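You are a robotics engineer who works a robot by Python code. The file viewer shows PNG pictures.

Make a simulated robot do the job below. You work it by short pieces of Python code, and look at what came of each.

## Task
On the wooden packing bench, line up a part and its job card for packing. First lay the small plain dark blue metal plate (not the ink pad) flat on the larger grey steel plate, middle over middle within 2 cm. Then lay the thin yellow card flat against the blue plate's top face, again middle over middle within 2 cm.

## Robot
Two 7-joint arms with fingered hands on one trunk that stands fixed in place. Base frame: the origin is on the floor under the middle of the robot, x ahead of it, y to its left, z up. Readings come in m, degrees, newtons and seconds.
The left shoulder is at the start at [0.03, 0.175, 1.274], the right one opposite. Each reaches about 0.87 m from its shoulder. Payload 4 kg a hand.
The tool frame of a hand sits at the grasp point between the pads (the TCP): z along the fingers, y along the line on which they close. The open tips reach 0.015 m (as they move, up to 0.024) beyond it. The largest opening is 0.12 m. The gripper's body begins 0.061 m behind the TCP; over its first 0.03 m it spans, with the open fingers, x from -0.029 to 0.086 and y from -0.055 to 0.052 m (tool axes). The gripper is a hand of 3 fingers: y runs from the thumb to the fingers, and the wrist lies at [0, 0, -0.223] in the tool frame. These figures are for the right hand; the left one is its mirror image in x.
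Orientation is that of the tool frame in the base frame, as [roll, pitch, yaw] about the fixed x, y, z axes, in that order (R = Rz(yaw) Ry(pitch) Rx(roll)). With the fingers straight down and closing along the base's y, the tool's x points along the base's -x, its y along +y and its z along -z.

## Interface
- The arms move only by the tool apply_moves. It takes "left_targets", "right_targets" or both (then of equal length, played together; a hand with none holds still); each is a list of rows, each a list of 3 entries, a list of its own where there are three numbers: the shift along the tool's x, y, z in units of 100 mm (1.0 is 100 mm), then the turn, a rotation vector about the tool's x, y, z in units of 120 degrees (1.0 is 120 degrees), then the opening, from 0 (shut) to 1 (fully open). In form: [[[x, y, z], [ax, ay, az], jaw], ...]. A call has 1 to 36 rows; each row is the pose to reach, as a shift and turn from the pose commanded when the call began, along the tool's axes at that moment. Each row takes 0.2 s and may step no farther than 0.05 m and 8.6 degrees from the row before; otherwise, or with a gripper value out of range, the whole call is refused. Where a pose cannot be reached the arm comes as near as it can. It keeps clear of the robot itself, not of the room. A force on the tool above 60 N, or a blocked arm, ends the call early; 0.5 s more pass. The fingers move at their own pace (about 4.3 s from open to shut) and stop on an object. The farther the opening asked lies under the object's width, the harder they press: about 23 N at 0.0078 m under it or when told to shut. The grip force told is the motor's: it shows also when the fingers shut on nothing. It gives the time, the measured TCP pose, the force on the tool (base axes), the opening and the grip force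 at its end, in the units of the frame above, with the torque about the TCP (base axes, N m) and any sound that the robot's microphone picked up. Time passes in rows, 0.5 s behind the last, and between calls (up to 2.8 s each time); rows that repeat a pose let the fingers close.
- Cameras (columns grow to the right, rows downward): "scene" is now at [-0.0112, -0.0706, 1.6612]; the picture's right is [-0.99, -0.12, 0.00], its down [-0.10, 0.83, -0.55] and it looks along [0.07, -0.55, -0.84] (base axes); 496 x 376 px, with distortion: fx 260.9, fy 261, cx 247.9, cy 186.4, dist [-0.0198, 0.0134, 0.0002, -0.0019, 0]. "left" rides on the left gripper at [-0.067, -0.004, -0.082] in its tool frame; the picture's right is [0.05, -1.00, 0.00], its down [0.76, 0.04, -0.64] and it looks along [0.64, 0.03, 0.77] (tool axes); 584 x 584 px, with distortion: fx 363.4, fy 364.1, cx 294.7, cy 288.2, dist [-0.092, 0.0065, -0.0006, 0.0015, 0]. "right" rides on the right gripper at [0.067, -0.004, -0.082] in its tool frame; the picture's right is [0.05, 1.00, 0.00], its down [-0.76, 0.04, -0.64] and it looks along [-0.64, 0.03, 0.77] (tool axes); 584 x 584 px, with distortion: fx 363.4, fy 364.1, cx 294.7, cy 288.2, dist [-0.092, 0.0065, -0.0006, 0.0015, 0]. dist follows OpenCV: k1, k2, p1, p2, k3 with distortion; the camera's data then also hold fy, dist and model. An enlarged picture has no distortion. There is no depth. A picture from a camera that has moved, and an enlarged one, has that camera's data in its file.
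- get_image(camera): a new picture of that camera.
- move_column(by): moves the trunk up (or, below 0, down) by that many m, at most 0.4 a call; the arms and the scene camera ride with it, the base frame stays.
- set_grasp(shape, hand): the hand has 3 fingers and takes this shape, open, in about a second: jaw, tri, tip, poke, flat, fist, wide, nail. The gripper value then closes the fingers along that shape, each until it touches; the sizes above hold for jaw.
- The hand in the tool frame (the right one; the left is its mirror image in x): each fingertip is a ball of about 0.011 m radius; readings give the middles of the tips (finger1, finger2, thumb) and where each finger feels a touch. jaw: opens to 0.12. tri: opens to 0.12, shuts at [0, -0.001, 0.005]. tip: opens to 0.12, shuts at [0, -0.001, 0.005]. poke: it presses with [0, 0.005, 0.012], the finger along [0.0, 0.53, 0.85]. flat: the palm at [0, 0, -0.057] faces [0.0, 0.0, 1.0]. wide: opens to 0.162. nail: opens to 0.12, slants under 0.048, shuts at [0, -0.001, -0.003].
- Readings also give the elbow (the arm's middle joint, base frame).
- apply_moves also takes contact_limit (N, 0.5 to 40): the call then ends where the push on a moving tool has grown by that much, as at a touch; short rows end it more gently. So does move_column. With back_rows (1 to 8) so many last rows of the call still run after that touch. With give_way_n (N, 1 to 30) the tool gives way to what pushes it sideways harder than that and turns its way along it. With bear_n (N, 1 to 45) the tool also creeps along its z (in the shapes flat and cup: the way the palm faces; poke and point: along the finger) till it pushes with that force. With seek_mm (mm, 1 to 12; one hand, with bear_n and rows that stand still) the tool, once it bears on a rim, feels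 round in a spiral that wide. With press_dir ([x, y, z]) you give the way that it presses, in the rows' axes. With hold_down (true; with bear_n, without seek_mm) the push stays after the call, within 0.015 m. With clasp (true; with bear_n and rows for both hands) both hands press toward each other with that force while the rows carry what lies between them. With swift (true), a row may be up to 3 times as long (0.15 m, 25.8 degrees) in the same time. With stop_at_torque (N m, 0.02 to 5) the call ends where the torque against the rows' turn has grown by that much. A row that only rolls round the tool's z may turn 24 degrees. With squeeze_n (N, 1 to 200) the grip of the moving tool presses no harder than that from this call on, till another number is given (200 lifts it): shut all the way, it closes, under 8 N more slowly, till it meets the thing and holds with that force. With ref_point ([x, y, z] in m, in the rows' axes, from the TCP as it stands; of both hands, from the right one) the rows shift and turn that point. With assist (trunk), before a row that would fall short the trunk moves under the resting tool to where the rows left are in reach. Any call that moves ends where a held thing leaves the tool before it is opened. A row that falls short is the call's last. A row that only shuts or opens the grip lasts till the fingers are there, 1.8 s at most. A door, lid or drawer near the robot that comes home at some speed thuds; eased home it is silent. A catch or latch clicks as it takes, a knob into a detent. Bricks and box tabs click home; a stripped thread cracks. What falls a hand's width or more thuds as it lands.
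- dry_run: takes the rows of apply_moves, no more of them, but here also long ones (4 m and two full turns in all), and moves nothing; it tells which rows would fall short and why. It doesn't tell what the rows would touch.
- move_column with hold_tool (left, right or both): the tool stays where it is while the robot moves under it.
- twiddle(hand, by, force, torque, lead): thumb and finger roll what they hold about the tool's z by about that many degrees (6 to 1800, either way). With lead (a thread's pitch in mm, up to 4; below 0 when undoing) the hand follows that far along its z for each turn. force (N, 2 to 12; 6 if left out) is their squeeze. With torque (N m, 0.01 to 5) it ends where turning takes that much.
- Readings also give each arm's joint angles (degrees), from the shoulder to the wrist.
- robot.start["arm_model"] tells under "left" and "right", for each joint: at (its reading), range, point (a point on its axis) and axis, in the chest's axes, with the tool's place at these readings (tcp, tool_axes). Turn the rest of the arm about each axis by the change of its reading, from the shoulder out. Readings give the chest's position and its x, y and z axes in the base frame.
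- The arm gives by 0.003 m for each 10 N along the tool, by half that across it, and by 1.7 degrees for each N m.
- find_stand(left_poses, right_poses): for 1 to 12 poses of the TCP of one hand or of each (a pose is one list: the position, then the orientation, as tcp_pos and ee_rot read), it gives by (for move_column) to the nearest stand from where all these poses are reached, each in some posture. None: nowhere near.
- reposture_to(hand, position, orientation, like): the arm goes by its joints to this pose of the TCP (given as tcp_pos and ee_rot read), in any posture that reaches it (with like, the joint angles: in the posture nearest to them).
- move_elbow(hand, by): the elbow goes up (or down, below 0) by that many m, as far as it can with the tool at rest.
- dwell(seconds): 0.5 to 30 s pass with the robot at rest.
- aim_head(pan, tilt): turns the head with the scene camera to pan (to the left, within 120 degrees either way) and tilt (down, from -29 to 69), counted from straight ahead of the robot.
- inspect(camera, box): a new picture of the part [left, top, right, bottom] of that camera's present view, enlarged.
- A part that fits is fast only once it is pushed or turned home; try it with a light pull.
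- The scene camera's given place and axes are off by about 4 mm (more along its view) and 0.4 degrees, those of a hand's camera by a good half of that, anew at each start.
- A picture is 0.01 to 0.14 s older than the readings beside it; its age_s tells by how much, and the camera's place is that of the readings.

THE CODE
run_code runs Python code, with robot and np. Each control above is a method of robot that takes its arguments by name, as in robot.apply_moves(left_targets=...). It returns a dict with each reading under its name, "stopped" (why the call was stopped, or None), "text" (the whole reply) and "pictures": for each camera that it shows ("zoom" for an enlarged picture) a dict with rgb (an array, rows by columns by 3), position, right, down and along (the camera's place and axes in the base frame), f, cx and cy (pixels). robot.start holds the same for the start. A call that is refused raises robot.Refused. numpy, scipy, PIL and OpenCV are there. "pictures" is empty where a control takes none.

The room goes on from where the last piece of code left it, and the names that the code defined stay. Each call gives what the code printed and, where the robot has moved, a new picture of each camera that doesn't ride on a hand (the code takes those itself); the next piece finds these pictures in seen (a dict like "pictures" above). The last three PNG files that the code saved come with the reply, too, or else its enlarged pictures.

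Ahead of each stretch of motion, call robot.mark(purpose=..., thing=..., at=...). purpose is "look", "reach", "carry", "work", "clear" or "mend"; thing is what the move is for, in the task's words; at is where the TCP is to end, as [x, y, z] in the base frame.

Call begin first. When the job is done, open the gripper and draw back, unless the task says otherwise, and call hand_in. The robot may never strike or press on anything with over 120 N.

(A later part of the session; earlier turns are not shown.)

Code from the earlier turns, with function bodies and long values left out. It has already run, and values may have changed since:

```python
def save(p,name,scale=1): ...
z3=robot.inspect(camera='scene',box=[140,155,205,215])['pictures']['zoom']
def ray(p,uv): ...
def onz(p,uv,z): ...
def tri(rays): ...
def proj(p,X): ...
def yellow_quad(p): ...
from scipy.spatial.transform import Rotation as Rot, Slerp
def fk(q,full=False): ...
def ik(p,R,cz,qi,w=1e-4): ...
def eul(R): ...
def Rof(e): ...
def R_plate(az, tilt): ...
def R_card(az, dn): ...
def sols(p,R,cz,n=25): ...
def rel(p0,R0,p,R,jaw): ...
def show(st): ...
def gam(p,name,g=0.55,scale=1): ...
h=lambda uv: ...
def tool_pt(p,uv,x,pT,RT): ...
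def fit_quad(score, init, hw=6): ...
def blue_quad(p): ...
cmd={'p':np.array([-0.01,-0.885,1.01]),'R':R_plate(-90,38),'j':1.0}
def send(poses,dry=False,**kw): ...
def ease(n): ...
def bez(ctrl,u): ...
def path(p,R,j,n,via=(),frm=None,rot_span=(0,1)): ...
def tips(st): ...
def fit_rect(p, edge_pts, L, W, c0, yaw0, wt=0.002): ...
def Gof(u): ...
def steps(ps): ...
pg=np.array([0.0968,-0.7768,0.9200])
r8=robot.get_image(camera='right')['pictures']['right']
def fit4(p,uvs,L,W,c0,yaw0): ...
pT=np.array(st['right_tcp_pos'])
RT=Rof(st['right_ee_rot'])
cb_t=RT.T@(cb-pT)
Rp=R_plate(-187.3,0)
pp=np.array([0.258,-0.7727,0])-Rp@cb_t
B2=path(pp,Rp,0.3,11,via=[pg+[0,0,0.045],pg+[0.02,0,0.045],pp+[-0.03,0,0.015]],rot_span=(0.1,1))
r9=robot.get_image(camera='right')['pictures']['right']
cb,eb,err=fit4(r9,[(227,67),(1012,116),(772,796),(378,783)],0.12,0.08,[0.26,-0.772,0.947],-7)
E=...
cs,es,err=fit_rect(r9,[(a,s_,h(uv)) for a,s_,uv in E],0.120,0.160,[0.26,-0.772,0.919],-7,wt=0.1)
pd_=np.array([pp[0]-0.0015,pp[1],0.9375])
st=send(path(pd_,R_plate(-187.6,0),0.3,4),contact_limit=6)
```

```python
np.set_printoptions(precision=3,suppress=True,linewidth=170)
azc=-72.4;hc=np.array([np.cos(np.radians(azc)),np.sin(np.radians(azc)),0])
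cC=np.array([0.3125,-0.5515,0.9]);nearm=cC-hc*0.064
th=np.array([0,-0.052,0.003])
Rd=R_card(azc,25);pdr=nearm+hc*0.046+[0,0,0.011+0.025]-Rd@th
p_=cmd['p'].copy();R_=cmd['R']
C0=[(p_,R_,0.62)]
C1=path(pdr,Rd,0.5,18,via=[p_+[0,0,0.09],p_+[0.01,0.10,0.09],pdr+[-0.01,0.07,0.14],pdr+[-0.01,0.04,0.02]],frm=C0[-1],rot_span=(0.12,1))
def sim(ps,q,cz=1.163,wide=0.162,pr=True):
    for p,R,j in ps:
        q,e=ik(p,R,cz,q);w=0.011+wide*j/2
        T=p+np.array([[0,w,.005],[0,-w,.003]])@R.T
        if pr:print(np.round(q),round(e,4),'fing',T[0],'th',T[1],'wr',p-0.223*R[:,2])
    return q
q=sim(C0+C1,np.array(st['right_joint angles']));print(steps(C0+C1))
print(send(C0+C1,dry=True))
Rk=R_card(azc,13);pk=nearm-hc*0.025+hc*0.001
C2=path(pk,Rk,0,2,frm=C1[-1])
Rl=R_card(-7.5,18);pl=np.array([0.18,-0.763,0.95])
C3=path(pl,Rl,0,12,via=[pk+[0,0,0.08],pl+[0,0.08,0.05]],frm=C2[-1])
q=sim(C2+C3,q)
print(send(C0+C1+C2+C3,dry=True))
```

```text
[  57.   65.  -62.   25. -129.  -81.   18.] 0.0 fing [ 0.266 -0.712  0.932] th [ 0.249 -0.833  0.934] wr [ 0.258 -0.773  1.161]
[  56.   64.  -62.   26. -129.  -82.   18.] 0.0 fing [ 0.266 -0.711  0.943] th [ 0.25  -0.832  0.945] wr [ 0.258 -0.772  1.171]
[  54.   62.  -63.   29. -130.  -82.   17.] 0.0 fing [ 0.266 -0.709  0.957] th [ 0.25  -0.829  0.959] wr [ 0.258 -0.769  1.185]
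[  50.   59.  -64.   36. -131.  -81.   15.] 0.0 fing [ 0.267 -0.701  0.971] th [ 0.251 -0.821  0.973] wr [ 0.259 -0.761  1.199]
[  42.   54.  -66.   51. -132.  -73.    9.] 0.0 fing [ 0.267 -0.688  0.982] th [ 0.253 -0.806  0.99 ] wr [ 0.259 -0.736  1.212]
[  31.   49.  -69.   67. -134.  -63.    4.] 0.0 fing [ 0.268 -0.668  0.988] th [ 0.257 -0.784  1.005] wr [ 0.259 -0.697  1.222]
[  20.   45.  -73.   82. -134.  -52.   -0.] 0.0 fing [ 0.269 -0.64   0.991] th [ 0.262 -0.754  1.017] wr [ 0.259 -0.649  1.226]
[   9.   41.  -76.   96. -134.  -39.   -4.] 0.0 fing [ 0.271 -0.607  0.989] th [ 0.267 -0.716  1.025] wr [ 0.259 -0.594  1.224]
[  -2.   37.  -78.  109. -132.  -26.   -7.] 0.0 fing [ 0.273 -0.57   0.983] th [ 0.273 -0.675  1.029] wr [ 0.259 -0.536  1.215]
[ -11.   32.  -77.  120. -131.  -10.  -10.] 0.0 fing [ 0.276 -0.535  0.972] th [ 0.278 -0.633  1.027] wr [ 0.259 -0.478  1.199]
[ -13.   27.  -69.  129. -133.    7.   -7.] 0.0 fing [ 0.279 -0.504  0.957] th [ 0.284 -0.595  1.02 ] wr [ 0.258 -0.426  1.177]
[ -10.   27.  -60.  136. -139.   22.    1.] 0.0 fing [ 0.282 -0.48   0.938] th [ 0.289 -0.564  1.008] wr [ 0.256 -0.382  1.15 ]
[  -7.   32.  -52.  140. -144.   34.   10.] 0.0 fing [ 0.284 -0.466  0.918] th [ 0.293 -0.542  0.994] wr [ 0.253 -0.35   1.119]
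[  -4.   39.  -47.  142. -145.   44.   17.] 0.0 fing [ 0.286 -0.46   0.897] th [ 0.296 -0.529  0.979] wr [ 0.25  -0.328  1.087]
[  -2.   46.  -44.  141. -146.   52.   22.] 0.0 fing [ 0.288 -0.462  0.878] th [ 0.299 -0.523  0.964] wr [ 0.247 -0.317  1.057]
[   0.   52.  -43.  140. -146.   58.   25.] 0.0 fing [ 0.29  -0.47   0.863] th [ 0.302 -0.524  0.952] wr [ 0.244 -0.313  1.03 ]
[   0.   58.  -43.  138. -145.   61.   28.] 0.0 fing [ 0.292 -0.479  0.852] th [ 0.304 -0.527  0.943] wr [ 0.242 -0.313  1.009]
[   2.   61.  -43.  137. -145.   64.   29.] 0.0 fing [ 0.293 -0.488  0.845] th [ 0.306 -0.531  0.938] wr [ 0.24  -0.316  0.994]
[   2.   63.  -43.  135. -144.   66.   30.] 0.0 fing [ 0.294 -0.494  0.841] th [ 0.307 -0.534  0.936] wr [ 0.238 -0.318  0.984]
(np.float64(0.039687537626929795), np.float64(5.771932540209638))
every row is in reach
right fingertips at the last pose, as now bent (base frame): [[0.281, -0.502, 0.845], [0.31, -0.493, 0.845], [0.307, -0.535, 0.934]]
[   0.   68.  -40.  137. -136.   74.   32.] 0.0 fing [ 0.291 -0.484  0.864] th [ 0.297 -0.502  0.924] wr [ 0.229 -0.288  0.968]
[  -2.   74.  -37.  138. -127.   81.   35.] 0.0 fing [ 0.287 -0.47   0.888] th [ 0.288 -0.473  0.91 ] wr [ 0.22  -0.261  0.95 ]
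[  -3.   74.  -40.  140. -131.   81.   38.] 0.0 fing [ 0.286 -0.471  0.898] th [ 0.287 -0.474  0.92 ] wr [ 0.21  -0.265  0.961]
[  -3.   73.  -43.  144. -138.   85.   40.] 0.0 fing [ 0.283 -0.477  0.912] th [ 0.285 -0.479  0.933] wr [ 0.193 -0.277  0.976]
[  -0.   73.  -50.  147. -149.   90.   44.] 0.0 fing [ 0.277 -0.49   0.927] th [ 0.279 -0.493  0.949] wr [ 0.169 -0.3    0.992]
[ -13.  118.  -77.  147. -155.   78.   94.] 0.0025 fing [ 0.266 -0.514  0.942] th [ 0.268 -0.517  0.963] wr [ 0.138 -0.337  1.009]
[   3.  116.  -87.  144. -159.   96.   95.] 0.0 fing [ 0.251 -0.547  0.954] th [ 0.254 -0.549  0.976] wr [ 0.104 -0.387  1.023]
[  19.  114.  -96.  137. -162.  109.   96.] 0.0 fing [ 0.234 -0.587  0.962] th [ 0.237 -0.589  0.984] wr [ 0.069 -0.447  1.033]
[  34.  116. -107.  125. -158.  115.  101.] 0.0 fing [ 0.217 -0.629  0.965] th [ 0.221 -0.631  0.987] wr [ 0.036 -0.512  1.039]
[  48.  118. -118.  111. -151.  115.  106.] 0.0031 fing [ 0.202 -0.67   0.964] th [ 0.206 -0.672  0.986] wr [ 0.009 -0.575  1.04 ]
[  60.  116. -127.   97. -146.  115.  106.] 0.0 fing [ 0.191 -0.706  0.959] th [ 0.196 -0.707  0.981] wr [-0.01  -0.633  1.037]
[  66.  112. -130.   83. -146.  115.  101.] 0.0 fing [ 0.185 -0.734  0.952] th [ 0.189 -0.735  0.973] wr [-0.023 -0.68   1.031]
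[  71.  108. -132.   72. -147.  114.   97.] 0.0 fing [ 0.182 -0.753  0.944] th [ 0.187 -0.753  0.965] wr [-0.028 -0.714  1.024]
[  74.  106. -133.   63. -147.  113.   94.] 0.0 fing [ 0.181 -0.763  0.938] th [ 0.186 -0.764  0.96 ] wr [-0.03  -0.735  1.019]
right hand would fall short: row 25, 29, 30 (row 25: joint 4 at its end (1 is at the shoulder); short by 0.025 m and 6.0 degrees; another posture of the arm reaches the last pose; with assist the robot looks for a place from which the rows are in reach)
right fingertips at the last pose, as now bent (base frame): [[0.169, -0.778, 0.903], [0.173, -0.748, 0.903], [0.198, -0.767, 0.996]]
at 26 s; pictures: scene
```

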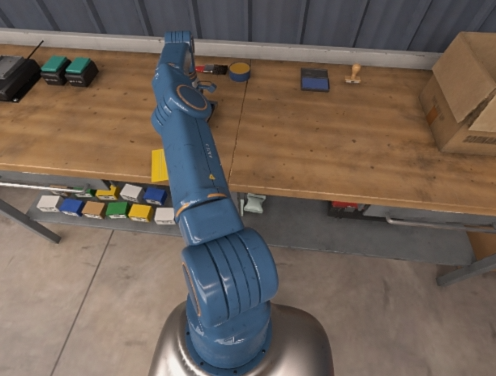

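```python
def bump(ps,axis,amp,u0=0,u1=1,tool=False):
    out=[];n=len(ps)
    for (p,R,j),u in zip(ps,ease(n)):
        v=np.clip((u-u0)/(u1-u0),0,1);B=Rot.from_rotvec(np.array(axis)/np.linalg.norm(axis)*np.radians(amp)*np.sin(np.pi*v)).as_matrix()
        out.append((p,R@B if tool else B@R,j))
    return out
pu=p_+[0,0,0.08]
pdr=nearm+hc*0.040+[0,0,0.011+0.025]-Rd@th
for amp in (20,-20):
    C1=bump(path(pdr,Rd,0.55,16,via=[pu+[0.01,0.10,0.02],pdr+[-0.01,0.06,0.14],pdr+[-0.01,0.04,0.02]],frm=(pu,R_,0.62)),[0,-1,0.7],amp)
    print(amp);q=sim(C1,np.array(st['right_joint angles']),cz=1.243)
    if q[5]<0:qgood=q;ampg=amp
C2=path(pk,Rk,0,2,frm=C1[-1])
for amp in (0,15,-15):
    C3=bump(path(pl,Rl,0,14,via=[pk+[0,0,0.08],pl+[0.03,0.06,0.05]],frm=C2[-1],rot_span=(.1,1)),[0,0,1],amp,0.1,1,tool=True)
    print(amp);q=sim(C2+C3,qgood,cz=1.243)
```

```text
1  1.012] th [ 0.252 -0.801  1.025] wr [ 0.274 -0.723  1.244]
[  29.   57.  -71.   69. -134.  -59.   11.] 0.0 fing [ 0.271 -0.655  1.01 ] th [ 0.254 -0.773  1.031] wr [ 0.286 -0.682  1.244]
[  19.   57.  -75.   81. -134.  -51.   11.] 0.0 fing [ 0.274 -0.622  1.006] th [ 0.258 -0.738  1.036] wr [ 0.301 -0.633  1.24 ]
[   9.   59.  -79.   93. -134.  -43.   12.] 0.0 fing [ 0.276 -0.585  1.   ] th [ 0.263 -0.698  1.038] wr [ 0.315 -0.578  1.232]
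[  -1.   62.  -81.  102. -134.  -35.   14.] 0.0 fing [ 0.278 -0.548  0.989] th [ 0.269 -0.656  1.037] wr [ 0.327 -0.521  1.218]
[  -9.   65.  -81.  111. -132.  -27.   16.] 0.0 fing [ 0.278 -0.513  0.975] th [ 0.275 -0.617  1.031] wr [ 0.334 -0.466  1.199]
[ -14.   69.  -78.  117. -129.  -19.   17.] 0.0 fing [ 0.279 -0.484  0.958] th [ 0.282 -0.582  1.021] wr [ 0.336 -0.416  1.175]
[ -18.   71.  -73.  122. -126.   -8.   18.] 0.0 fing [ 0.279 -0.464  0.937] th [ 0.288 -0.555  1.007] wr [ 0.331 -0.374  1.148]
[ -17.   70.  -65.  126. -127.    5.   20.] 0.0 fing [ 0.28  -0.452  0.915] th [ 0.294 -0.537  0.992] wr [ 0.32  -0.343  1.119]
[ -14.   70.  -57.  128. -131.   19.   26.] 0.0 fing [ 0.281 -0.45   0.894] th [ 0.298 -0.526  0.977] wr [ 0.305 -0.321  1.089]
[ -11.   73.  -52.  128. -135.   31.   32.] 0.0 fing [ 0.282 -0.454  0.874] th [ 0.301 -0.521  0.963] wr [ 0.288 -0.31   1.06 ]
[  -8.   77.  -50.  128. -137.   41.   38.] 0.0 fing [ 0.285 -0.462  0.859] th [ 0.303 -0.522  0.953] wr [ 0.27  -0.306  1.034]
[  -6.   82.  -49.  127. -138.   49.   42.] 0.0 fing [ 0.287 -0.472  0.848] th [ 0.304 -0.524  0.945] wr [ 0.256 -0.307  1.012]
[  -4.   85.  -48.  126. -139.   54.   45.] 0.0 fing [ 0.29  -0.481  0.841] th [ 0.305 -0.527  0.941] wr [ 0.244 -0.309  0.995]
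[  -3.   87.  -48.  125. -139.   58.   47.] 0.0 fing [ 0.292 -0.487  0.838] th [ 0.306 -0.53   0.939] wr [ 0.237 -0.312  0.984]
0
[ -11.   97.  -50.  126.   52.  -57. -129.] 0.0 fing [ 0.29  -0.481  0.862] th [ 0.296 -0.499  0.926] wr [ 0.228 -0.285  0.968]
[ -14.  101.  -46.  125.   63.  -60. -131.] 0.0 fing [ 0.287 -0.47   0.888] th [ 0.288 -0.473  0.91 ] wr [ 0.22  -0.261  0.95 ]
[ -14.  100.  -46.  126.   62.  -60. -131.] 0.0 fing [ 0.286 -0.471  0.896] th [ 0.287 -0.474  0.918] wr [ 0.22  -0.261  0.958]
[ -14.   99.  -47.  128.   60.  -61. -130.] 0.0 fing [ 0.285 -0.475  0.907] th [ 0.286 -0.478  0.929] wr [ 0.219 -0.265  0.969]
[ -13.   99.  -50.  132.   53.  -65. -125.] 0.0 fing [ 0.282 -0.485  0.92 ] th [ 0.283 -0.488  0.942] wr [ 0.202 -0.28   0.983]
[  -9.  100.  -55.  134.   43.  -72. -118.] 0.0 fing [ 0.276 -0.502  0.934] th [ 0.278 -0.505  0.955] wr [ 0.178 -0.306  0.998]
[  -3.  102.  -62.  135.   34.  -81. -112.] 0.0 fing [ 0.268 -0.527  0.945] th [ 0.27  -0.529  0.967] wr [ 0.15  -0.343  1.012]
[   6.  105.  -70.  133.   26.  -91. -107.] 0.0 fing [ 0.258 -0.558  0.955] th [ 0.26  -0.561  0.977] wr [ 0.119 -0.39   1.024]
[  17.  107.  -79.  128.   19. -100. -103.] 0.0 fing [ 0.245 -0.594  0.962] th [ 0.248 -0.597  0.984] wr [ 0.089 -0.444  1.032]
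[  28.  107.  -87.  119.   15. -107. -102.] 0.0 fing [ 0.232 -0.632  0.965] th [ 0.236 -0.634  0.987] wr [ 0.06  -0.502  1.038]
[  38.  106.  -93.  108.   11. -111. -102.] 0.0 fing [ 0.22  -0.668  0.965] th [ 0.223 -0.67   0.986] wr [ 0.033 -0.559  1.039]
[  47.  105.  -97.   95.    9. -113. -103.] 0.0 fing [ 0.208 -0.7    0.961] th [ 0.212 -0.702  0.983] wr [ 0.012 -0.612  1.038]
[  55.  103. -101.   83.    7. -113. -104.] 0.0 fing [ 0.198 -0.726  0.956] th [ 0.202 -0.727  0.978] wr [-0.006 -0.657  1.034]
[  62.  102. -103.   71.    6. -112. -106.] 0.0 fing [ 0.19  -0.744  0.949] th [ 0.195 -0.745  0.971] wr [-0.018 -0.693  1.029]
[  68.  100. -105.   60.    5. -111. -107.] 0.0 fing [ 0.185 -0.756  0.943] th [ 0.189 -0.757  0.964] wr [-0.026 -0.719  1.023]
[  72.   99. -106.   51.    4. -109. -108.] 0.0 fing [ 0.181 -0.763  0.938] th [ 0.186 -0.764  0.96 ] wr [-0.03  -0.735  1.019]
15
[ -11.   97.  -50.  126.   52.  -57. -129.] 0.0 fing [ 0.29  -0.481  0.862] th [ 0.296 -0.499  0.926] wr [ 0.228 -0.285  0.968]
[ -14.  101.  -46.  125.   63.  -60. -131.] 0.0 fing [ 0.287 -0.47   0.888] th [ 0.288 -0.473  0.91 ] wr [ 0.22  -0.261  0.95 ]
[ -14.  100.  -46.  126.   62.  -60. -131.] 0.0 fing [ 0.286 -0.471  0.896] th [ 0.287 -0.474  0.918] wr [ 0.22  -0.261  0.958]
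[ -14.   99.  -47.  128.   60.  -61. -130.] 0.0 fing [ 0.285 -0.475  0.907] th [ 0.286 -0.478  0.929] wr [ 0.219 -0.265  0.969]
[ -14.  100.  -51.  132.   53.  -63. -121.] 0.0 fing [ 0.282 -0.484  0.92 ] th [ 0.283 -0.488  0.942] wr [ 0.202 -0.28   0.983]
[  -9.  101.  -55.  134.   43.  -71. -111.] 0.0 fing [ 0.278 -0.501  0.934] th [ 0.277 -0.505  0.955] wr [ 0.178 -0.306  0.998]
[  -2.  102.  -61.  135.   34.  -81. -102.] 0.0 fing [ 0.27  -0.526  0.946] th [ 0.269 -0.53   0.967] wr [ 0.15  -0.343  1.012]
[  7. 104. -69. 133.  25. -92. -95.] 0.0 fing [ 0.26  -0.557  0.955] th [ 0.258 -0.562  0.977] wr [ 0.119 -0.39   1.024]
[  17.  105.  -78.  128.   18. -101.  -91.] 0.0 fing [ 0.248 -0.592  0.962] th [ 0.246 -0.599  0.983] wr [ 0.089 -0.444  1.032]
[  28.  105.  -86.  119.   13. -107.  -89.] 0.0 fing [ 0.234 -0.63   0.965] th [ 0.234 -0.636  0.986] wr [ 0.06  -0.502  1.038]
[  38.  105.  -92.  108.   10. -111.  -90.] 0.0 fing [ 0.221 -0.666  0.965] th [ 0.222 -0.672  0.986] wr [ 0.033 -0.559  1.039]
[  47.  104.  -97.   95.    8. -113.  -93.] 0.0 fing [ 0.209 -0.698  0.962] th [ 0.211 -0.703  0.983] wr [ 0.012 -0.612  1.038]
[  55.  103. -101.   83.    8. -113.  -97.] 0.0 fing [ 0.198 -0.724  0.956] th [ 0.202 -0.728  0.977] wr [-0.006 -0.657  1.034]
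[  62.  102. -104.   71.    7. -112. -101.] 0.0 fing [ 0.19  -0.743  0.949] th [ 0.194 -0.746  0.971] wr [-0.018 -0.693  1.029]
[  68.  101. -106.   60.    7. -111. -105.] 0.0 fing [ 0.185 -0.756  0.943] th [ 0.189 -0.758  0.964] wr [-0.026 -0.719  1.023]
[  72.  100. -108.   51.    6. -109. -107.] 0.0 fing [ 0.181 -0.763  0.938] th [ 0.186 -0.764  0.96 ] wr [-0.03  -0.735  1.019]
-15
[ -11.   97.  -50.  126.   52.  -57. -129.] 0.0 fing [ 0.29  -0.481  0.862] th [ 0.296 -0.499  0.926] wr [ 0.228 -0.285  0.968]
[ -14.  101.  -46.  125.   63.  -60. -131.] 0.0 fing [ 0.287 -0.47   0.888] th [ 0.288 -0.473  0.91 ] wr [ 0.22  -0.261  0.95 ]
[ -14.  100.  -46.  126.   62.  -60. -131.] 0.0 fing [ 0.286 -0.471  0.896] th [ 0.287 -0.474  0.918] wr [ 0.22  -0.261  0.958]
[ -14.   99.  -47.  128.   60.  -61. -130.] 0.0 fing [ 0.285 -0.475  0.907] th [ 0.286 -0.478  0.929] wr [ 0.219 -0.265  0.969]
[ -13.   99.  -50.  132.   53.  -64. -127.] 0.0 fing [ 0.281 -0.485  0.92 ] th [ 0.284 -0.487  0.942] wr [ 0.202 -0.28   0.983]
[ -10.  102.  -56.  134.   44.  -70. -123.] 0.0 fing [ 0.275 -0.502  0.934] th [ 0.279 -0.504  0.955] wr [ 0.178 -0.306  0.998]
[  -4.  105.  -63.  135.   34.  -79. -119.] 0.0 fing [ 0.267 -0.528  0.946] th [ 0.272 -0.528  0.967] wr [ 0.15  -0.343  1.012]
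[   5.  109.  -72.  133.   27.  -89. -116.] 0.0 fing [ 0.256 -0.56   0.955] th [ 0.262 -0.559  0.977] wr [ 0.119 -0.39   1.024]
[  16.  110.  -81.  128.   21.  -99. -115.] 0.0 fing [ 0.244 -0.596  0.962] th [ 0.25  -0.595  0.983] wr [ 0.089 -0.444  1.032]
[  28.  110.  -89.  119.   17. -106. -114.] 0.0 fing [ 0.231 -0.634  0.965] th [ 0.237 -0.632  0.986] wr [ 0.06  -0.502  1.038]
[  38.  108.  -95.  108.   14. -110. -113.] 0.0 fing [ 0.218 -0.67   0.965] th [ 0.225 -0.668  0.986] wr [ 0.033 -0.559  1.039]
[  47.  106.  -99.   95.   11. -113. -112.] 0.0 fing [ 0.207 -0.702  0.962] th [ 0.213 -0.7    0.983] wr [ 0.012 -0.612  1.038]
[  55.  104. -102.   83.    9. -113. -111.] 0.0 fing [ 0.197 -0.727  0.956] th [ 0.203 -0.725  0.977] wr [-0.006 -0.657  1.034]
[  62.  102. -104.   71.    6. -112. -110.] 0.0 fing [ 0.19  -0.745  0.949] th [ 0.195 -0.744  0.971] wr [-0.018 -0.693  1.029]
[  68.  100. -105.   60.    5. -111. -109.] 0.0 fing [ 0.185 -0.757  0.943] th [ 0.189 -0.757  0.964] wr [-0.026 -0.719  1.023]
[  72.   99. -106.   51.    4. -109. -109.] 0.0 fing [ 0.181 -0.763  0.938] th [ 0.186 -0.764  0.96 ] wr [-0.03  -0.735  1.019]
at 26 s; pictures: none, as the robot has not moved
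```

```python
robot.mark(purpose='clear',thing='small plain dark blue metal plate',at=list(map(float,pu)))
st=send([(p_,R_,0.62)]);print(st['right_finger_gap'],st['right_finger_force'],st.get('right_touch'))
if st['right_finger_gap']>0.09:
    st=robot.move_column(by=0.08);cmd['p']=cmd['p']+[0,0,0.08];show(st)
r10=robot.get_image(camera='right')['pictures']['right'];gam(r10,'r.png',0.6,2)
C1=bump(path(pdr,Rd,0.55,18,via=[pu+[0.01,0.10,0.02],pdr+[-0.01,0.06,0.14],pdr+[-0.01,0.04,0.02]]),[0,-1,0.7],20)
print(ampg,steps(C1));q=sim(C1,np.array(st['right_joint angles']),cz=1.243)
C3=path(pl,Rl,0,14,via=[pk+[0,0,0.08],pl+[0.03,0.06,0.05]],frm=C2[-1],rot_span=(.1,1))
print(send(C1+C2+C3,dry=True))
```

```text
0.1005 0.1 None
t: 29.6
right_tcp_pos: [0.2571, -0.7732, 1.0191]
right_ee_rot: [179.8, 0.0, 172.4]
right_ft_force: [0.2, -0.5, 0.2]
right_ft_torque: [-0.01, 0.0, 0.0]
right_finger_gap: 0.1005
right_finger_force: 0.0
right_shape: wide
right_fingertips: [[0.0156, 0.0608, 0.0045], [-0.0144, 0.0611, 0.004], [-0.0001, -0.061, 0.0032]]
right_joint angles: [57.2, 65.3, -61.0, 24.4, -129.5, -81.9, 18.6]
right_elbow: [0.1713, -0.4767, 1.2633]
trunk travel left (down, up): [-0.305, 0.235]
chest position: [0.001, -0.0002, 1.2436]
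chest axes: [[1.0, 0.0, -0.0007], [0.0, 1.0, 0.0003], [0.0007, -0.0003, 1.0]]
head pan, tilt: [-83.1, 56.6]
20 (np.float64(0.03589311661280153), np.float64(5.943499570904254))
[  49.   61.  -62.   42. -130.  -73.   10.] 0.0 fing [ 0.265 -0.701  1.013] th [ 0.252 -0.823  1.018] wr [ 0.253 -0.756  1.242]
[  42.   56.  -62.   57. -129.  -65.    3.] 0.0 fing [ 0.265 -0.685  1.013] th [ 0.256 -0.806  1.023] wr [ 0.246 -0.73   1.244]
[  36.   50.  -61.   71. -127.  -55.   -6.] 0.0 fing [ 0.265 -0.663  1.012] th [ 0.26  -0.784  1.028] wr [ 0.237 -0.697  1.244]
[  31.   44.  -59.   85. -124.  -45.  -16.] 0.0 fing [ 0.266 -0.636  1.01 ] th [ 0.265 -0.755  1.032] wr [ 0.226 -0.657  1.241]
[  28.   37.  -55.   98. -118.  -33.  -29.] 0.0 fing [ 0.268 -0.605  1.005] th [ 0.271 -0.721  1.036] wr [ 0.215 -0.611  1.235]
[ 25.  31. -51. 110. -99. -24. -52.] 0.0 fing [ 0.27  -0.572  0.998] th [ 0.275 -0.684  1.037] wr [ 0.204 -0.563  1.224]
[ 15.  34. -61. 121. -68. -30. -81.] 0.0 fing [ 0.273 -0.539  0.987] th [ 0.28  -0.647  1.036] wr [ 0.195 -0.514  1.208]
[  8.  41. -67. 130. -48. -41. -97.] 0.0 fing [ 0.277 -0.51   0.973] th [ 0.283 -0.612  1.031] wr [ 0.188 -0.467  1.187]
[   4.   49.  -68.  136.  -33.  -51. -105.] 0.0 fing [ 0.281 -0.485  0.957] th [ 0.286 -0.581  1.022] wr [ 0.185 -0.425  1.163]
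[   2.   57.  -65.  140.  -19.  -59. -109.] 0.0 fing [ 0.284 -0.467  0.938] th [ 0.288 -0.556  1.011] wr [ 0.185 -0.389  1.136]
[  -0.   64.  -61.  142.   -7.  -64. -111.] 0.0 fing [ 0.287 -0.455  0.918] th [ 0.29  -0.538  0.998] wr [ 0.188 -0.36   1.109]
[  -2.   71.  -57.  141.    4.  -66. -112.] 0.0 fing [ 0.289 -0.451  0.899] th [ 0.292 -0.527  0.984] wr [ 0.194 -0.339  1.082]
[  -2.   75.  -53.  138.   15.  -66. -116.] 0.0 fing [ 0.291 -0.453  0.881] th [ 0.294 -0.521  0.971] wr [ 0.202 -0.325  1.057]
[  -3.   80.  -51.  135.   23.  -64. -119.] 0.0 fing [ 0.291 -0.458  0.866] th [ 0.297 -0.52   0.96 ] wr [ 0.211 -0.316  1.035]
[  -4.   83.  -50.  132.   29.  -61. -122.] 0.0 fing [ 0.292 -0.466  0.854] th [ 0.299 -0.521  0.951] wr [ 0.219 -0.312  1.016]
[  -5.   86.  -50.  129.   35.  -59. -125.] 0.0 fing [ 0.292 -0.474  0.845] th [ 0.302 -0.524  0.945] wr [ 0.227 -0.311  1.002]
[  -5.   89.  -50.  127.   38.  -57. -128.] 0.0 fing [ 0.292 -0.482  0.84 ] th [ 0.304 -0.528  0.941] wr [ 0.233 -0.312  0.991]
[  -5.   90.  -51.  125.   41.  -56. -130.] 0.0 fing [ 0.292 -0.487  0.838] th [ 0.306 -0.53   0.939] wr [ 0.237 -0.312  0.984]
every row is in reach
right fingertips at the last pose, as now bent (base frame): [[0.165, -0.777, 0.891], [0.169, -0.747, 0.891], [0.202, -0.767, 1.009]]
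at 30 s; pictures: scene, r.png
```

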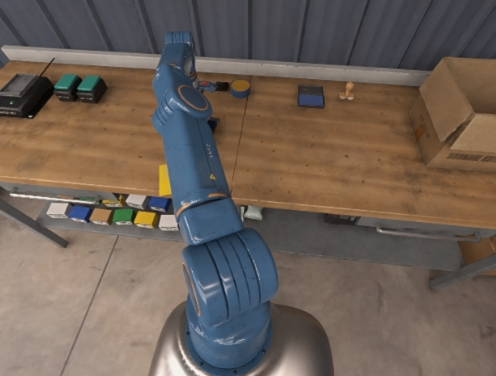

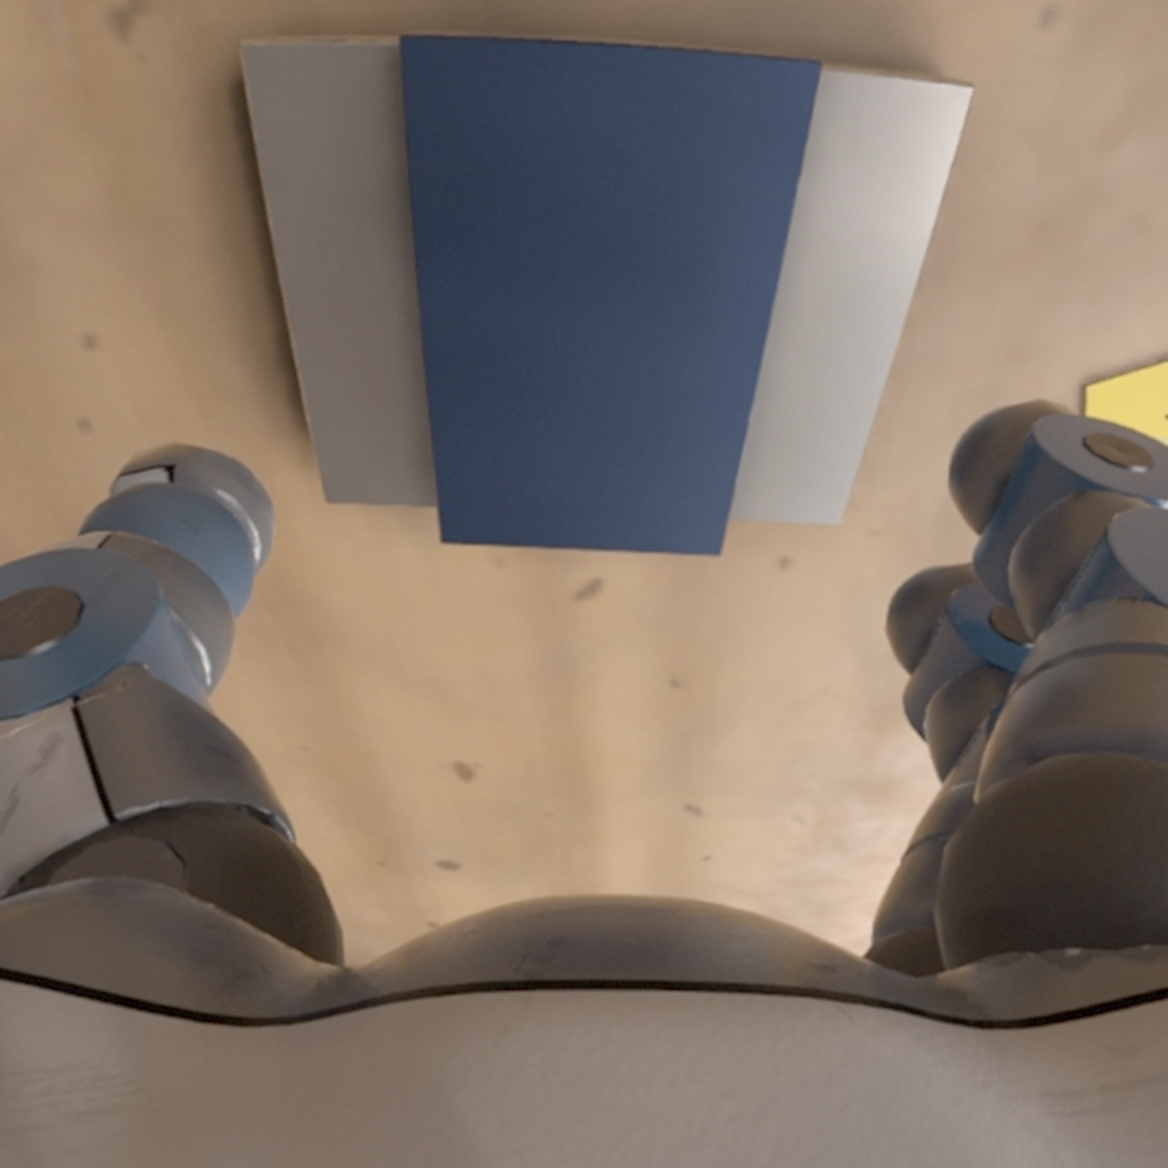

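```python
np.set_printoptions(precision=4)
cb,eb,err=fit4(r10,[(401,37),(821,63),(721,555),(442,542)],0.12,0.08,[0.26,-0.772,0.939],-7);print(cb,eb,err)
cs,es,err=fit4(r10,[(243,43),(973,86),(840,524),(327,502)],0.12,0.16,[0.26,-0.772,0.919],-7);print(cs,es,err)
print('card A',onz(r10,h((1086,386)),0.9))
def ony(p,uv,y):
    o,d=ray(p,uv);return o+d*(y-o[1])/d[1]
print([ony(z3,uv,-0.496) for uv in [(400,275),(400,309)]])
HP=np.array([[x,y,z] for x,y,z in [(.086,-.025,-.061),(.086,.02,-.061),(.11,-.025,-.09),(.11,.02,-.09),(.032,-.055,-.057),(-.032,-.055,-.057),(.032,.055,-.057),(-.032,.055,-.057),(.032,0,-.057),(.032,-.03,-.057),(.086,0,-.061)]])
def dtab(X):
    dy=np.maximum(X[:,1]+0.497,0);dz=np.maximum(np.maximum(X[:,2]-0.9,0.855-X[:,2]),0);return np.hypot(dy,dz)
def clear(ps):
    for p,R,j in ps:
        w=0.011+0.081*j
        print(round(dtab(p+HP@R.T).min(),3),np.round(dtab(p+np.array([[.015,w,.006],[-.015,w,.006],[0,-w,.003]])@R.T)-.011,3),end=' | ')
    print()
th=np.array([0,-0.061,0.003]);Rd=R_card(-78,25)
pdr=nearm+hc*0.042+[0,0,0.011+0.014]-Rd@th
C1=bump(path(pdr,Rd,0.62,18,via=[pu+[0.01,0.10,0.02],pdr+[-0.01,0.06,0.15],pdr+[-0.01,0.035,0.03]]),[0,-1,0.7],24)
clear(C1+[(pdr-[0,0,0.015],Rd,0.62)]);print(sim(C1,np.array(st['right_joint angles']),cz=1.243,pr=False),steps(C1))
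print(send(C1+C2+C3,dry=True))
```

```text
[ 0.2605 -0.7726  0.9387] [ 0.6394  0.0198 -7.5309] 6.300949350376839e-05
[ 0.2625 -0.7719  0.9181] [ 0.337  -0.1189 -7.4137] 0.0001101829760450368
card A [ 0.2985 -0.6215  0.9   ]
[array([ 0.2138, -0.496 ,  0.9015]), array([ 0.2202, -0.496 ,  0.8628])]
0.174 [0.1   0.101 0.107] | 0.172 [0.1   0.102 0.111] | 0.169 [0.098 0.101 0.116] | 0.163 [0.094 0.099 0.12 ] | 0.153 [0.087 0.095 0.123] | 0.14 [0.078 0.087 0.124] | 0.125 [0.065 0.075 0.121] | 0.107 [0.05  0.061 0.115] | 0.088 [0.033 0.046 0.105] | 0.069 [0.025 0.039 0.093] | 0.056 [0.029 0.039 0.079] | 0.05 [0.033 0.042 0.065] | 0.045 [0.032 0.041 0.051] | 0.04 [0.028 0.035 0.039] | 0.037 [0.027 0.032 0.029] | 0.033 [0.029 0.032 0.022] | 0.03 [0.031 0.033 0.017] | 0.028 [0.033 0.035 0.014] | 0.021 [ 0.047  0.049 -0.001] | 
[  -5.4531   91.2162  -48.5249  120.118    50.396   -49.7592 -135.4483] (np.float64(0.03620565504135406), np.float64(6.070980715845351))
every row is in reach
right fingertips at the last pose, as now bent (base frame): [[0.165, -0.777, 0.891], [0.169, -0.747, 0.891], [0.202, -0.767, 1.009]]
at 30 s; pictures: scene
```

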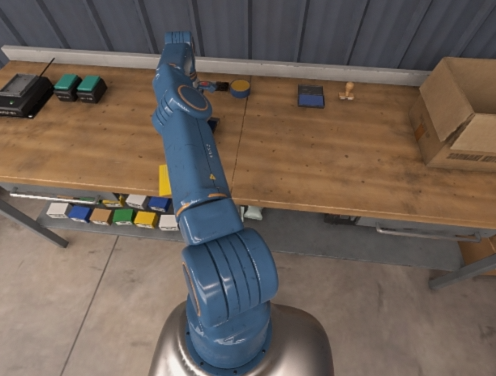

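```python
robot.mark(purpose='reach',thing='thin yellow card',at=list(map(float,pdr-[0,0,0.014])))
st=send(C1);show(st);print(tips(st))
r11=robot.get_image(camera='right')['pictures']['right'];gam(r11,'r.png',0.7,2)
l=robot.get_image(camera='left')['pictures']['left'];save(l,'l.png')
zz=robot.inspect(camera='scene',box=[130,150,230,240])['pictures']['zoom'];gam(zz,'zz.png',0.9,2)
```

```text
t: 34.3
right_tcp_pos: [0.3017, -0.5034, 0.8742]
right_ee_rot: [-115.5, 0.3, -168.1]
right_ft_force: [0.0, 0.2, 0.7]
right_ft_torque: [-0.01, -0.02, 0.01]
right_finger_gap: 0.1006
right_finger_force: 0.0
right_shape: wide
right_fingertips: [[0.0156, 0.0608, 0.0045], [-0.0144, 0.0611, 0.004], [-0.0001, -0.061, 0.0032]]
right_joint angles: [1.3, 83.5, -41.8, 120.4, 49.7, -57.4, -143.8]
right_elbow: [0.3658, -0.2105, 1.2403]
right joints allow a turn about the tool's z of: [360.0, -80.0]
trunk travel left (down, up): [-0.305, 0.235]
chest position: [0.0007, 0.0001, 1.2439]
chest axes: [[1.0, 0.0, -0.0004], [0.0, 1.0, 0.0001], [0.0004, -0.0001, 1.0]]
head pan, tilt: [-83.1, 56.6]
[[ 0.2822 -0.4849  0.8173]
 [ 0.3114 -0.4782  0.8174]
 [ 0.3075 -0.532   0.9279]]
at 34 s; pictures: scene, r.png, l.png, zz.png
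```

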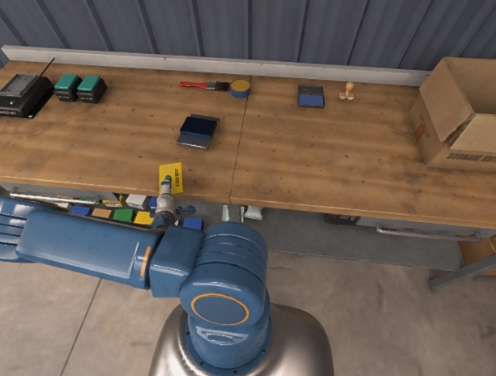

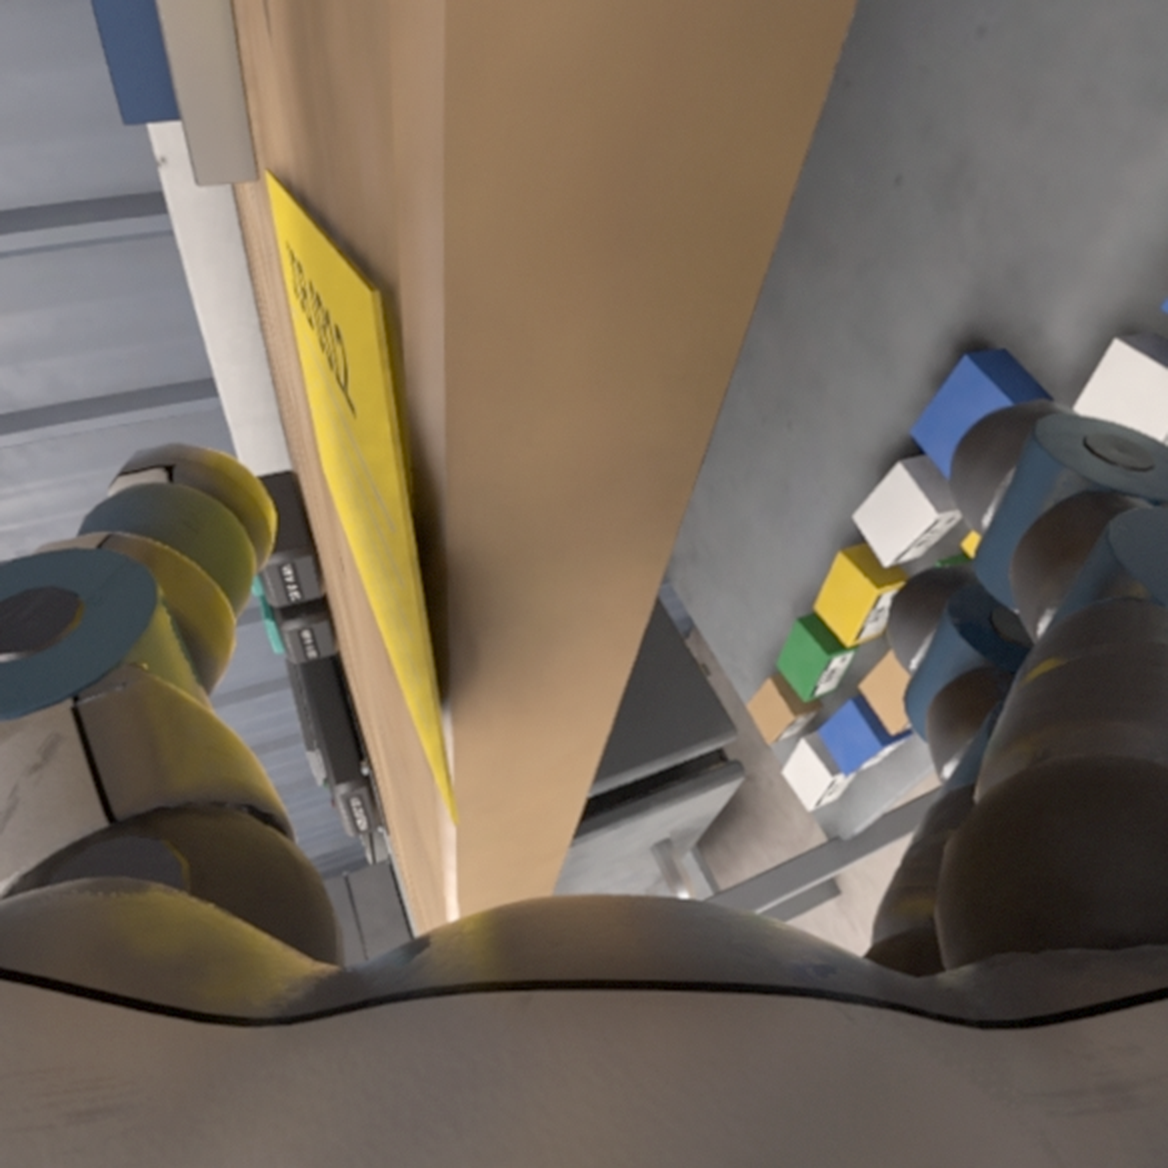

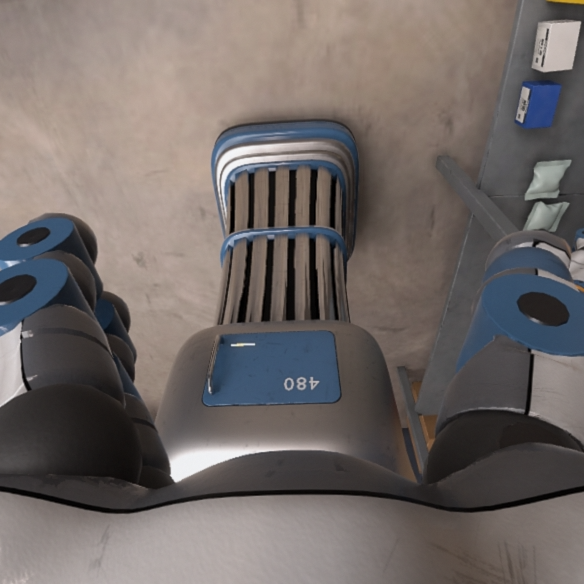

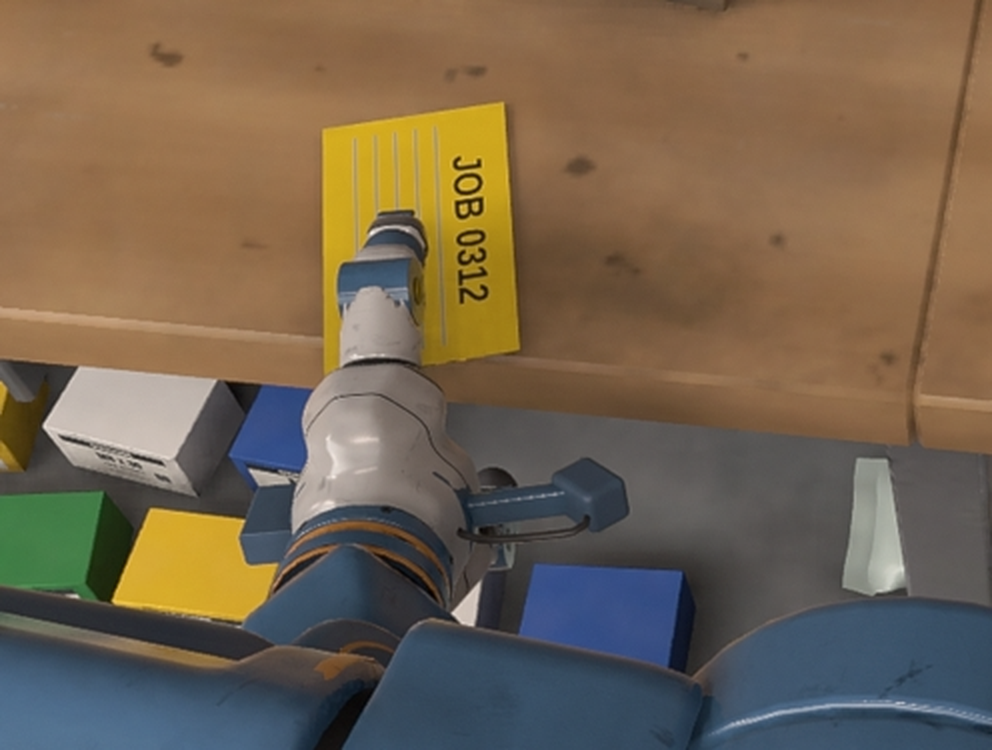

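```python
def line_yz(p,uvs):
    out=[]
    for uv in uvs:
        o,d=ray(p,uv);o=o*[0,1,1];d=d*[0,1,1];out.append((o,d/np.linalg.norm(d)))
    return out
print('front top',tri(line_yz(r11,[h((445,20)),h((445,400))])+line_yz(zz,[h((300,345)),h((200,336))])))
print('front bottom',tri(line_yz(r11,[h((857,2)),h((600,757))])+line_yz(zz,[h((560,413)),h((270,384))])))
print('card B',tri([ray(r11,h((374,291))),ray(zz,h((520,350)))]),'A',tri([ray(r11,h((266,170))),ray(zz,h((504,102)))]))
robot.mark(purpose='reach',thing='thin yellow card',at=list(map(float,pdr-[0,0,0.017])))
st=send([(pdr-[0,0,d],Rd,0.62) for d in (0.005,0.010,0.013,0.015,0.017,0.019,0.021,0.023)],contact_limit=2.5);show(st);print(tips(st))
r12=robot.get_image(camera='right')['pictures']['right'];gam(r12,'r.png',0.7,2)
```

```text
front top (array([ 0.    , -0.4924,  0.8995]), [7.943170999743718e-06, 8.236218343470048e-06, 0.0002907872545451773, 0.0002905732516599868])
front bottom (array([ 0.    , -0.4865,  0.8771]), [1.9130299262124645e-05, 1.8223247077758797e-05, 0.00034600729605144265, 0.00034514365074250763])
card B (array([ 0.2549, -0.5001,  0.9027]), [0.0020514923474802666, 0.0020514923474803156]) A (array([ 0.294 , -0.6216,  0.9018]), [0.0019296502900486932, 0.001929650290048752])
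STOPPED stopped in row 7 (right hand): the force on the tool changed by as much as was asked; the commanded pose now lies on the row's line, as far along as the tool got
t: 36.3
right_tcp_pos: [0.3008, -0.5041, 0.8563]
right_ee_rot: [-114.9, 0.3, -168.0]
right_ft_force: [1.0, 0.5, 2.1]
right_ft_torque: [-0.05, 0.02, -0.01]
right_finger_gap: 0.1013
right_finger_force: 0.1
right_shape: wide
right_fingertips: [[0.0156, 0.0608, 0.0045], [-0.0144, 0.0611, 0.004], [0.0001, -0.063, 0.0028]]
right_touch: [-, -, [0.0001, -0.0545, 0.0075]]
right_joint angles: [2.9, 85.8, -40.8, 117.6, 50.8, -58.3, -144.4]
right_elbow: [0.3627, -0.2122, 1.2282]
right joints allow a turn about the tool's z of: [360.0, -70.0]
trunk travel left (down, up): [-0.305, 0.235]
chest position: [0.0003, -0.0007, 1.2425]
chest axes: [[1.0, 0.0, -0.0003], [0.0, 1.0, -0.0002], [0.0003, 0.0002, 1.0]]
head pan, tilt: [-83.1, 56.6]
stopped in row 7 (right hand): the force on the tool changed by as much as was asked; the commanded pose now lies on the row's line, as far along as the tool got
[[ 0.2814 -0.4862  0.7992]
 [ 0.3106 -0.4794  0.7993]
 [ 0.3065 -0.5326  0.9123]]
at 36 s; pictures: scene, r.png
```

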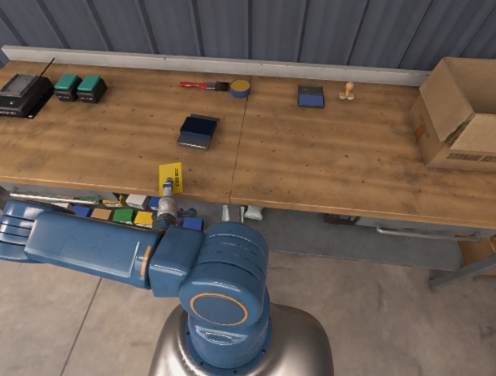

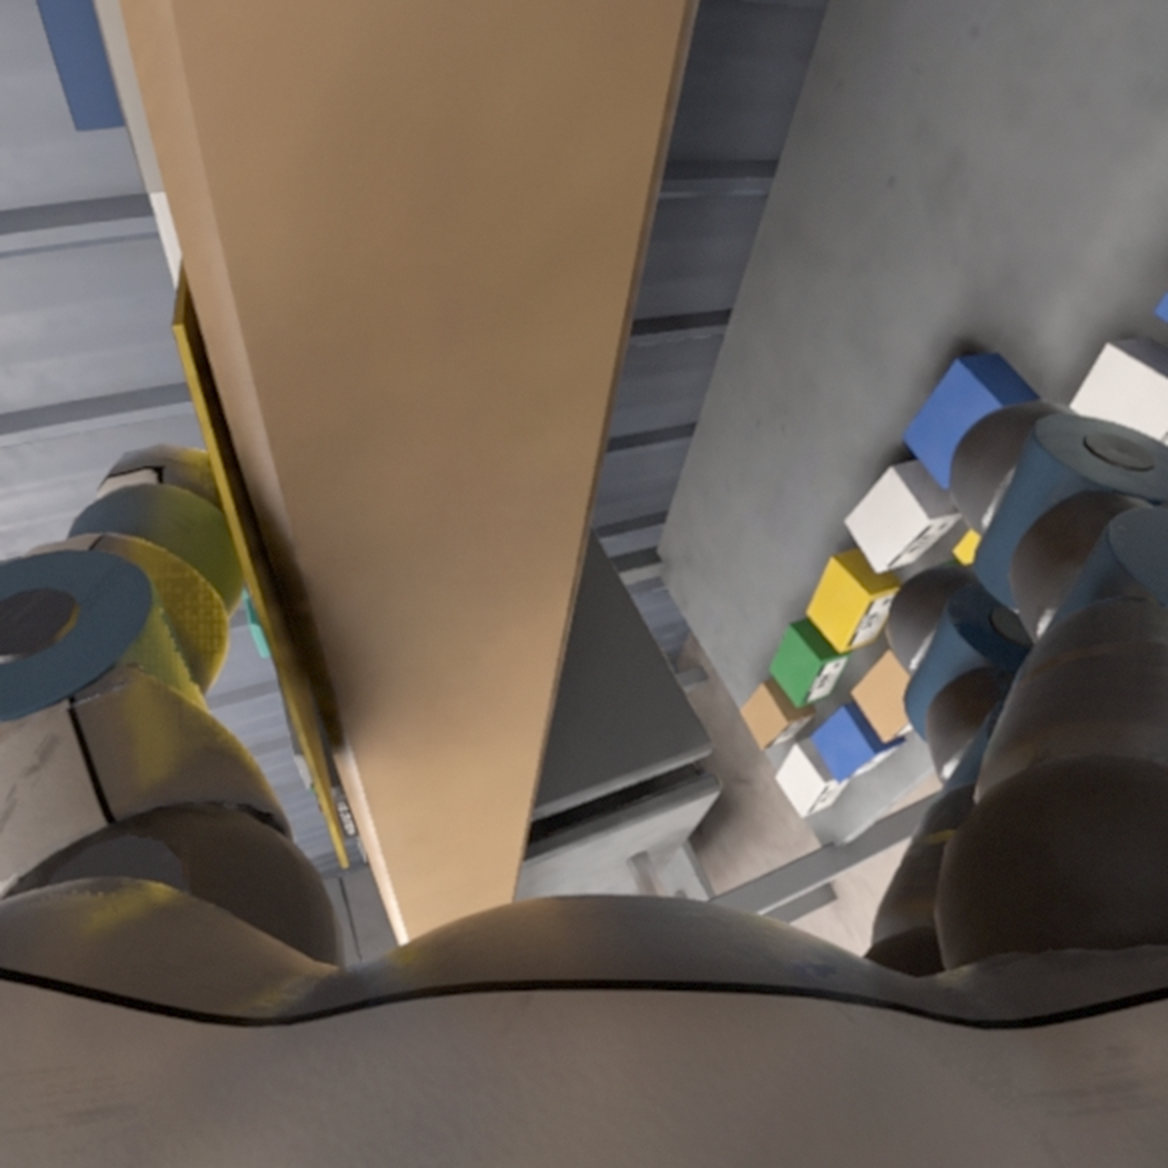

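```python
print('front top',tri(line_yz(r11,[h((445,20)),h((445,400))])+line_yz(r12,[h((181,20)),h((281,500))])))
print('front bottom',tri(line_yz(r11,[h((857,2)),h((600,757))])+line_yz(r12,[h((685,2)),h((540,750))])))
print('B',tri([ray(r11,h((374,291))),ray(r12,h((173,326)))]))
cmd.update(p=np.array([pdr[0],pdr[1],st['right_tcp_pos'][2]]),R=Rd,j=0.62)
pa=cmd['p']-[0,0,0.0015];pe=pa+[-0.002,0.0245,0]
robot.mark(purpose='work',thing='thin yellow card',at=list(map(float,pe)))
st=send([(pa,Rd,0.62)]+path(pe,Rd,0.62,5,frm=(pa,Rd,0.62)));show(st);print(tips(st))
r13=robot.get_image(camera='right')['pictures']['right'];gam(r13,'r.png',0.7,2)
zz=robot.inspect(camera='scene',box=[130,150,230,240])['pictures']['zoom'];gam(zz,'zz.png',0.9,2)
```

```text
front top (array([ 0.    , -0.5023,  0.8965]), [1.588318110011533e-05, 3.873947262979585e-06, 0.00031983838171575424, 0.0003083604348471273])
front bottom (array([ 0.    , -0.5058,  0.8595]), [2.7040654372090245e-05, 2.88991365887184e-05, 0.00010858184673679175, 0.00010675342774254387])
B (array([ 0.2561, -0.5053,  0.9018]), [0.00045190500991861926, 0.000451905009918619])
t: 38.0
right_tcp_pos: [0.2979, -0.4801, 0.8564]
right_ee_rot: [-114.8, 0.3, -168.1]
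right_ft_force: [-0.2, 1.4, 5.1]
right_ft_torque: [-0.16, -0.04, -0.04]
right_finger_gap: 0.1013
right_finger_force: 0.1
right_shape: wide
right_fingertips: [[0.0156, 0.0608, 0.0045], [-0.0144, 0.0611, 0.004], [0.0001, -0.063, 0.0028]]
right_touch: [-, -, [0.0, -0.053, 0.007]]
right_joint angles: [0.2, 86.7, -38.7, 119.6, 54.2, -59.5, -144.0]
right_elbow: [0.3627, -0.1935, 1.2252]
right joints allow a turn about the tool's z of: [360.0, -70.0]
trunk travel left (down, up): [-0.305, 0.235]
chest position: [0.0002, -0.0007, 1.2425]
chest axes: [[1.0, 0.0, -0.0003], [0.0, 1.0, -0.0002], [0.0003, 0.0002, 1.0]]
head pan, tilt: [-83.1, 56.6]
[[ 0.2785 -0.4623  0.7992]
 [ 0.3077 -0.4555  0.7993]
 [ 0.3035 -0.5085  0.9124]]
at 38 s; pictures: scene, r.png, zz.png
```

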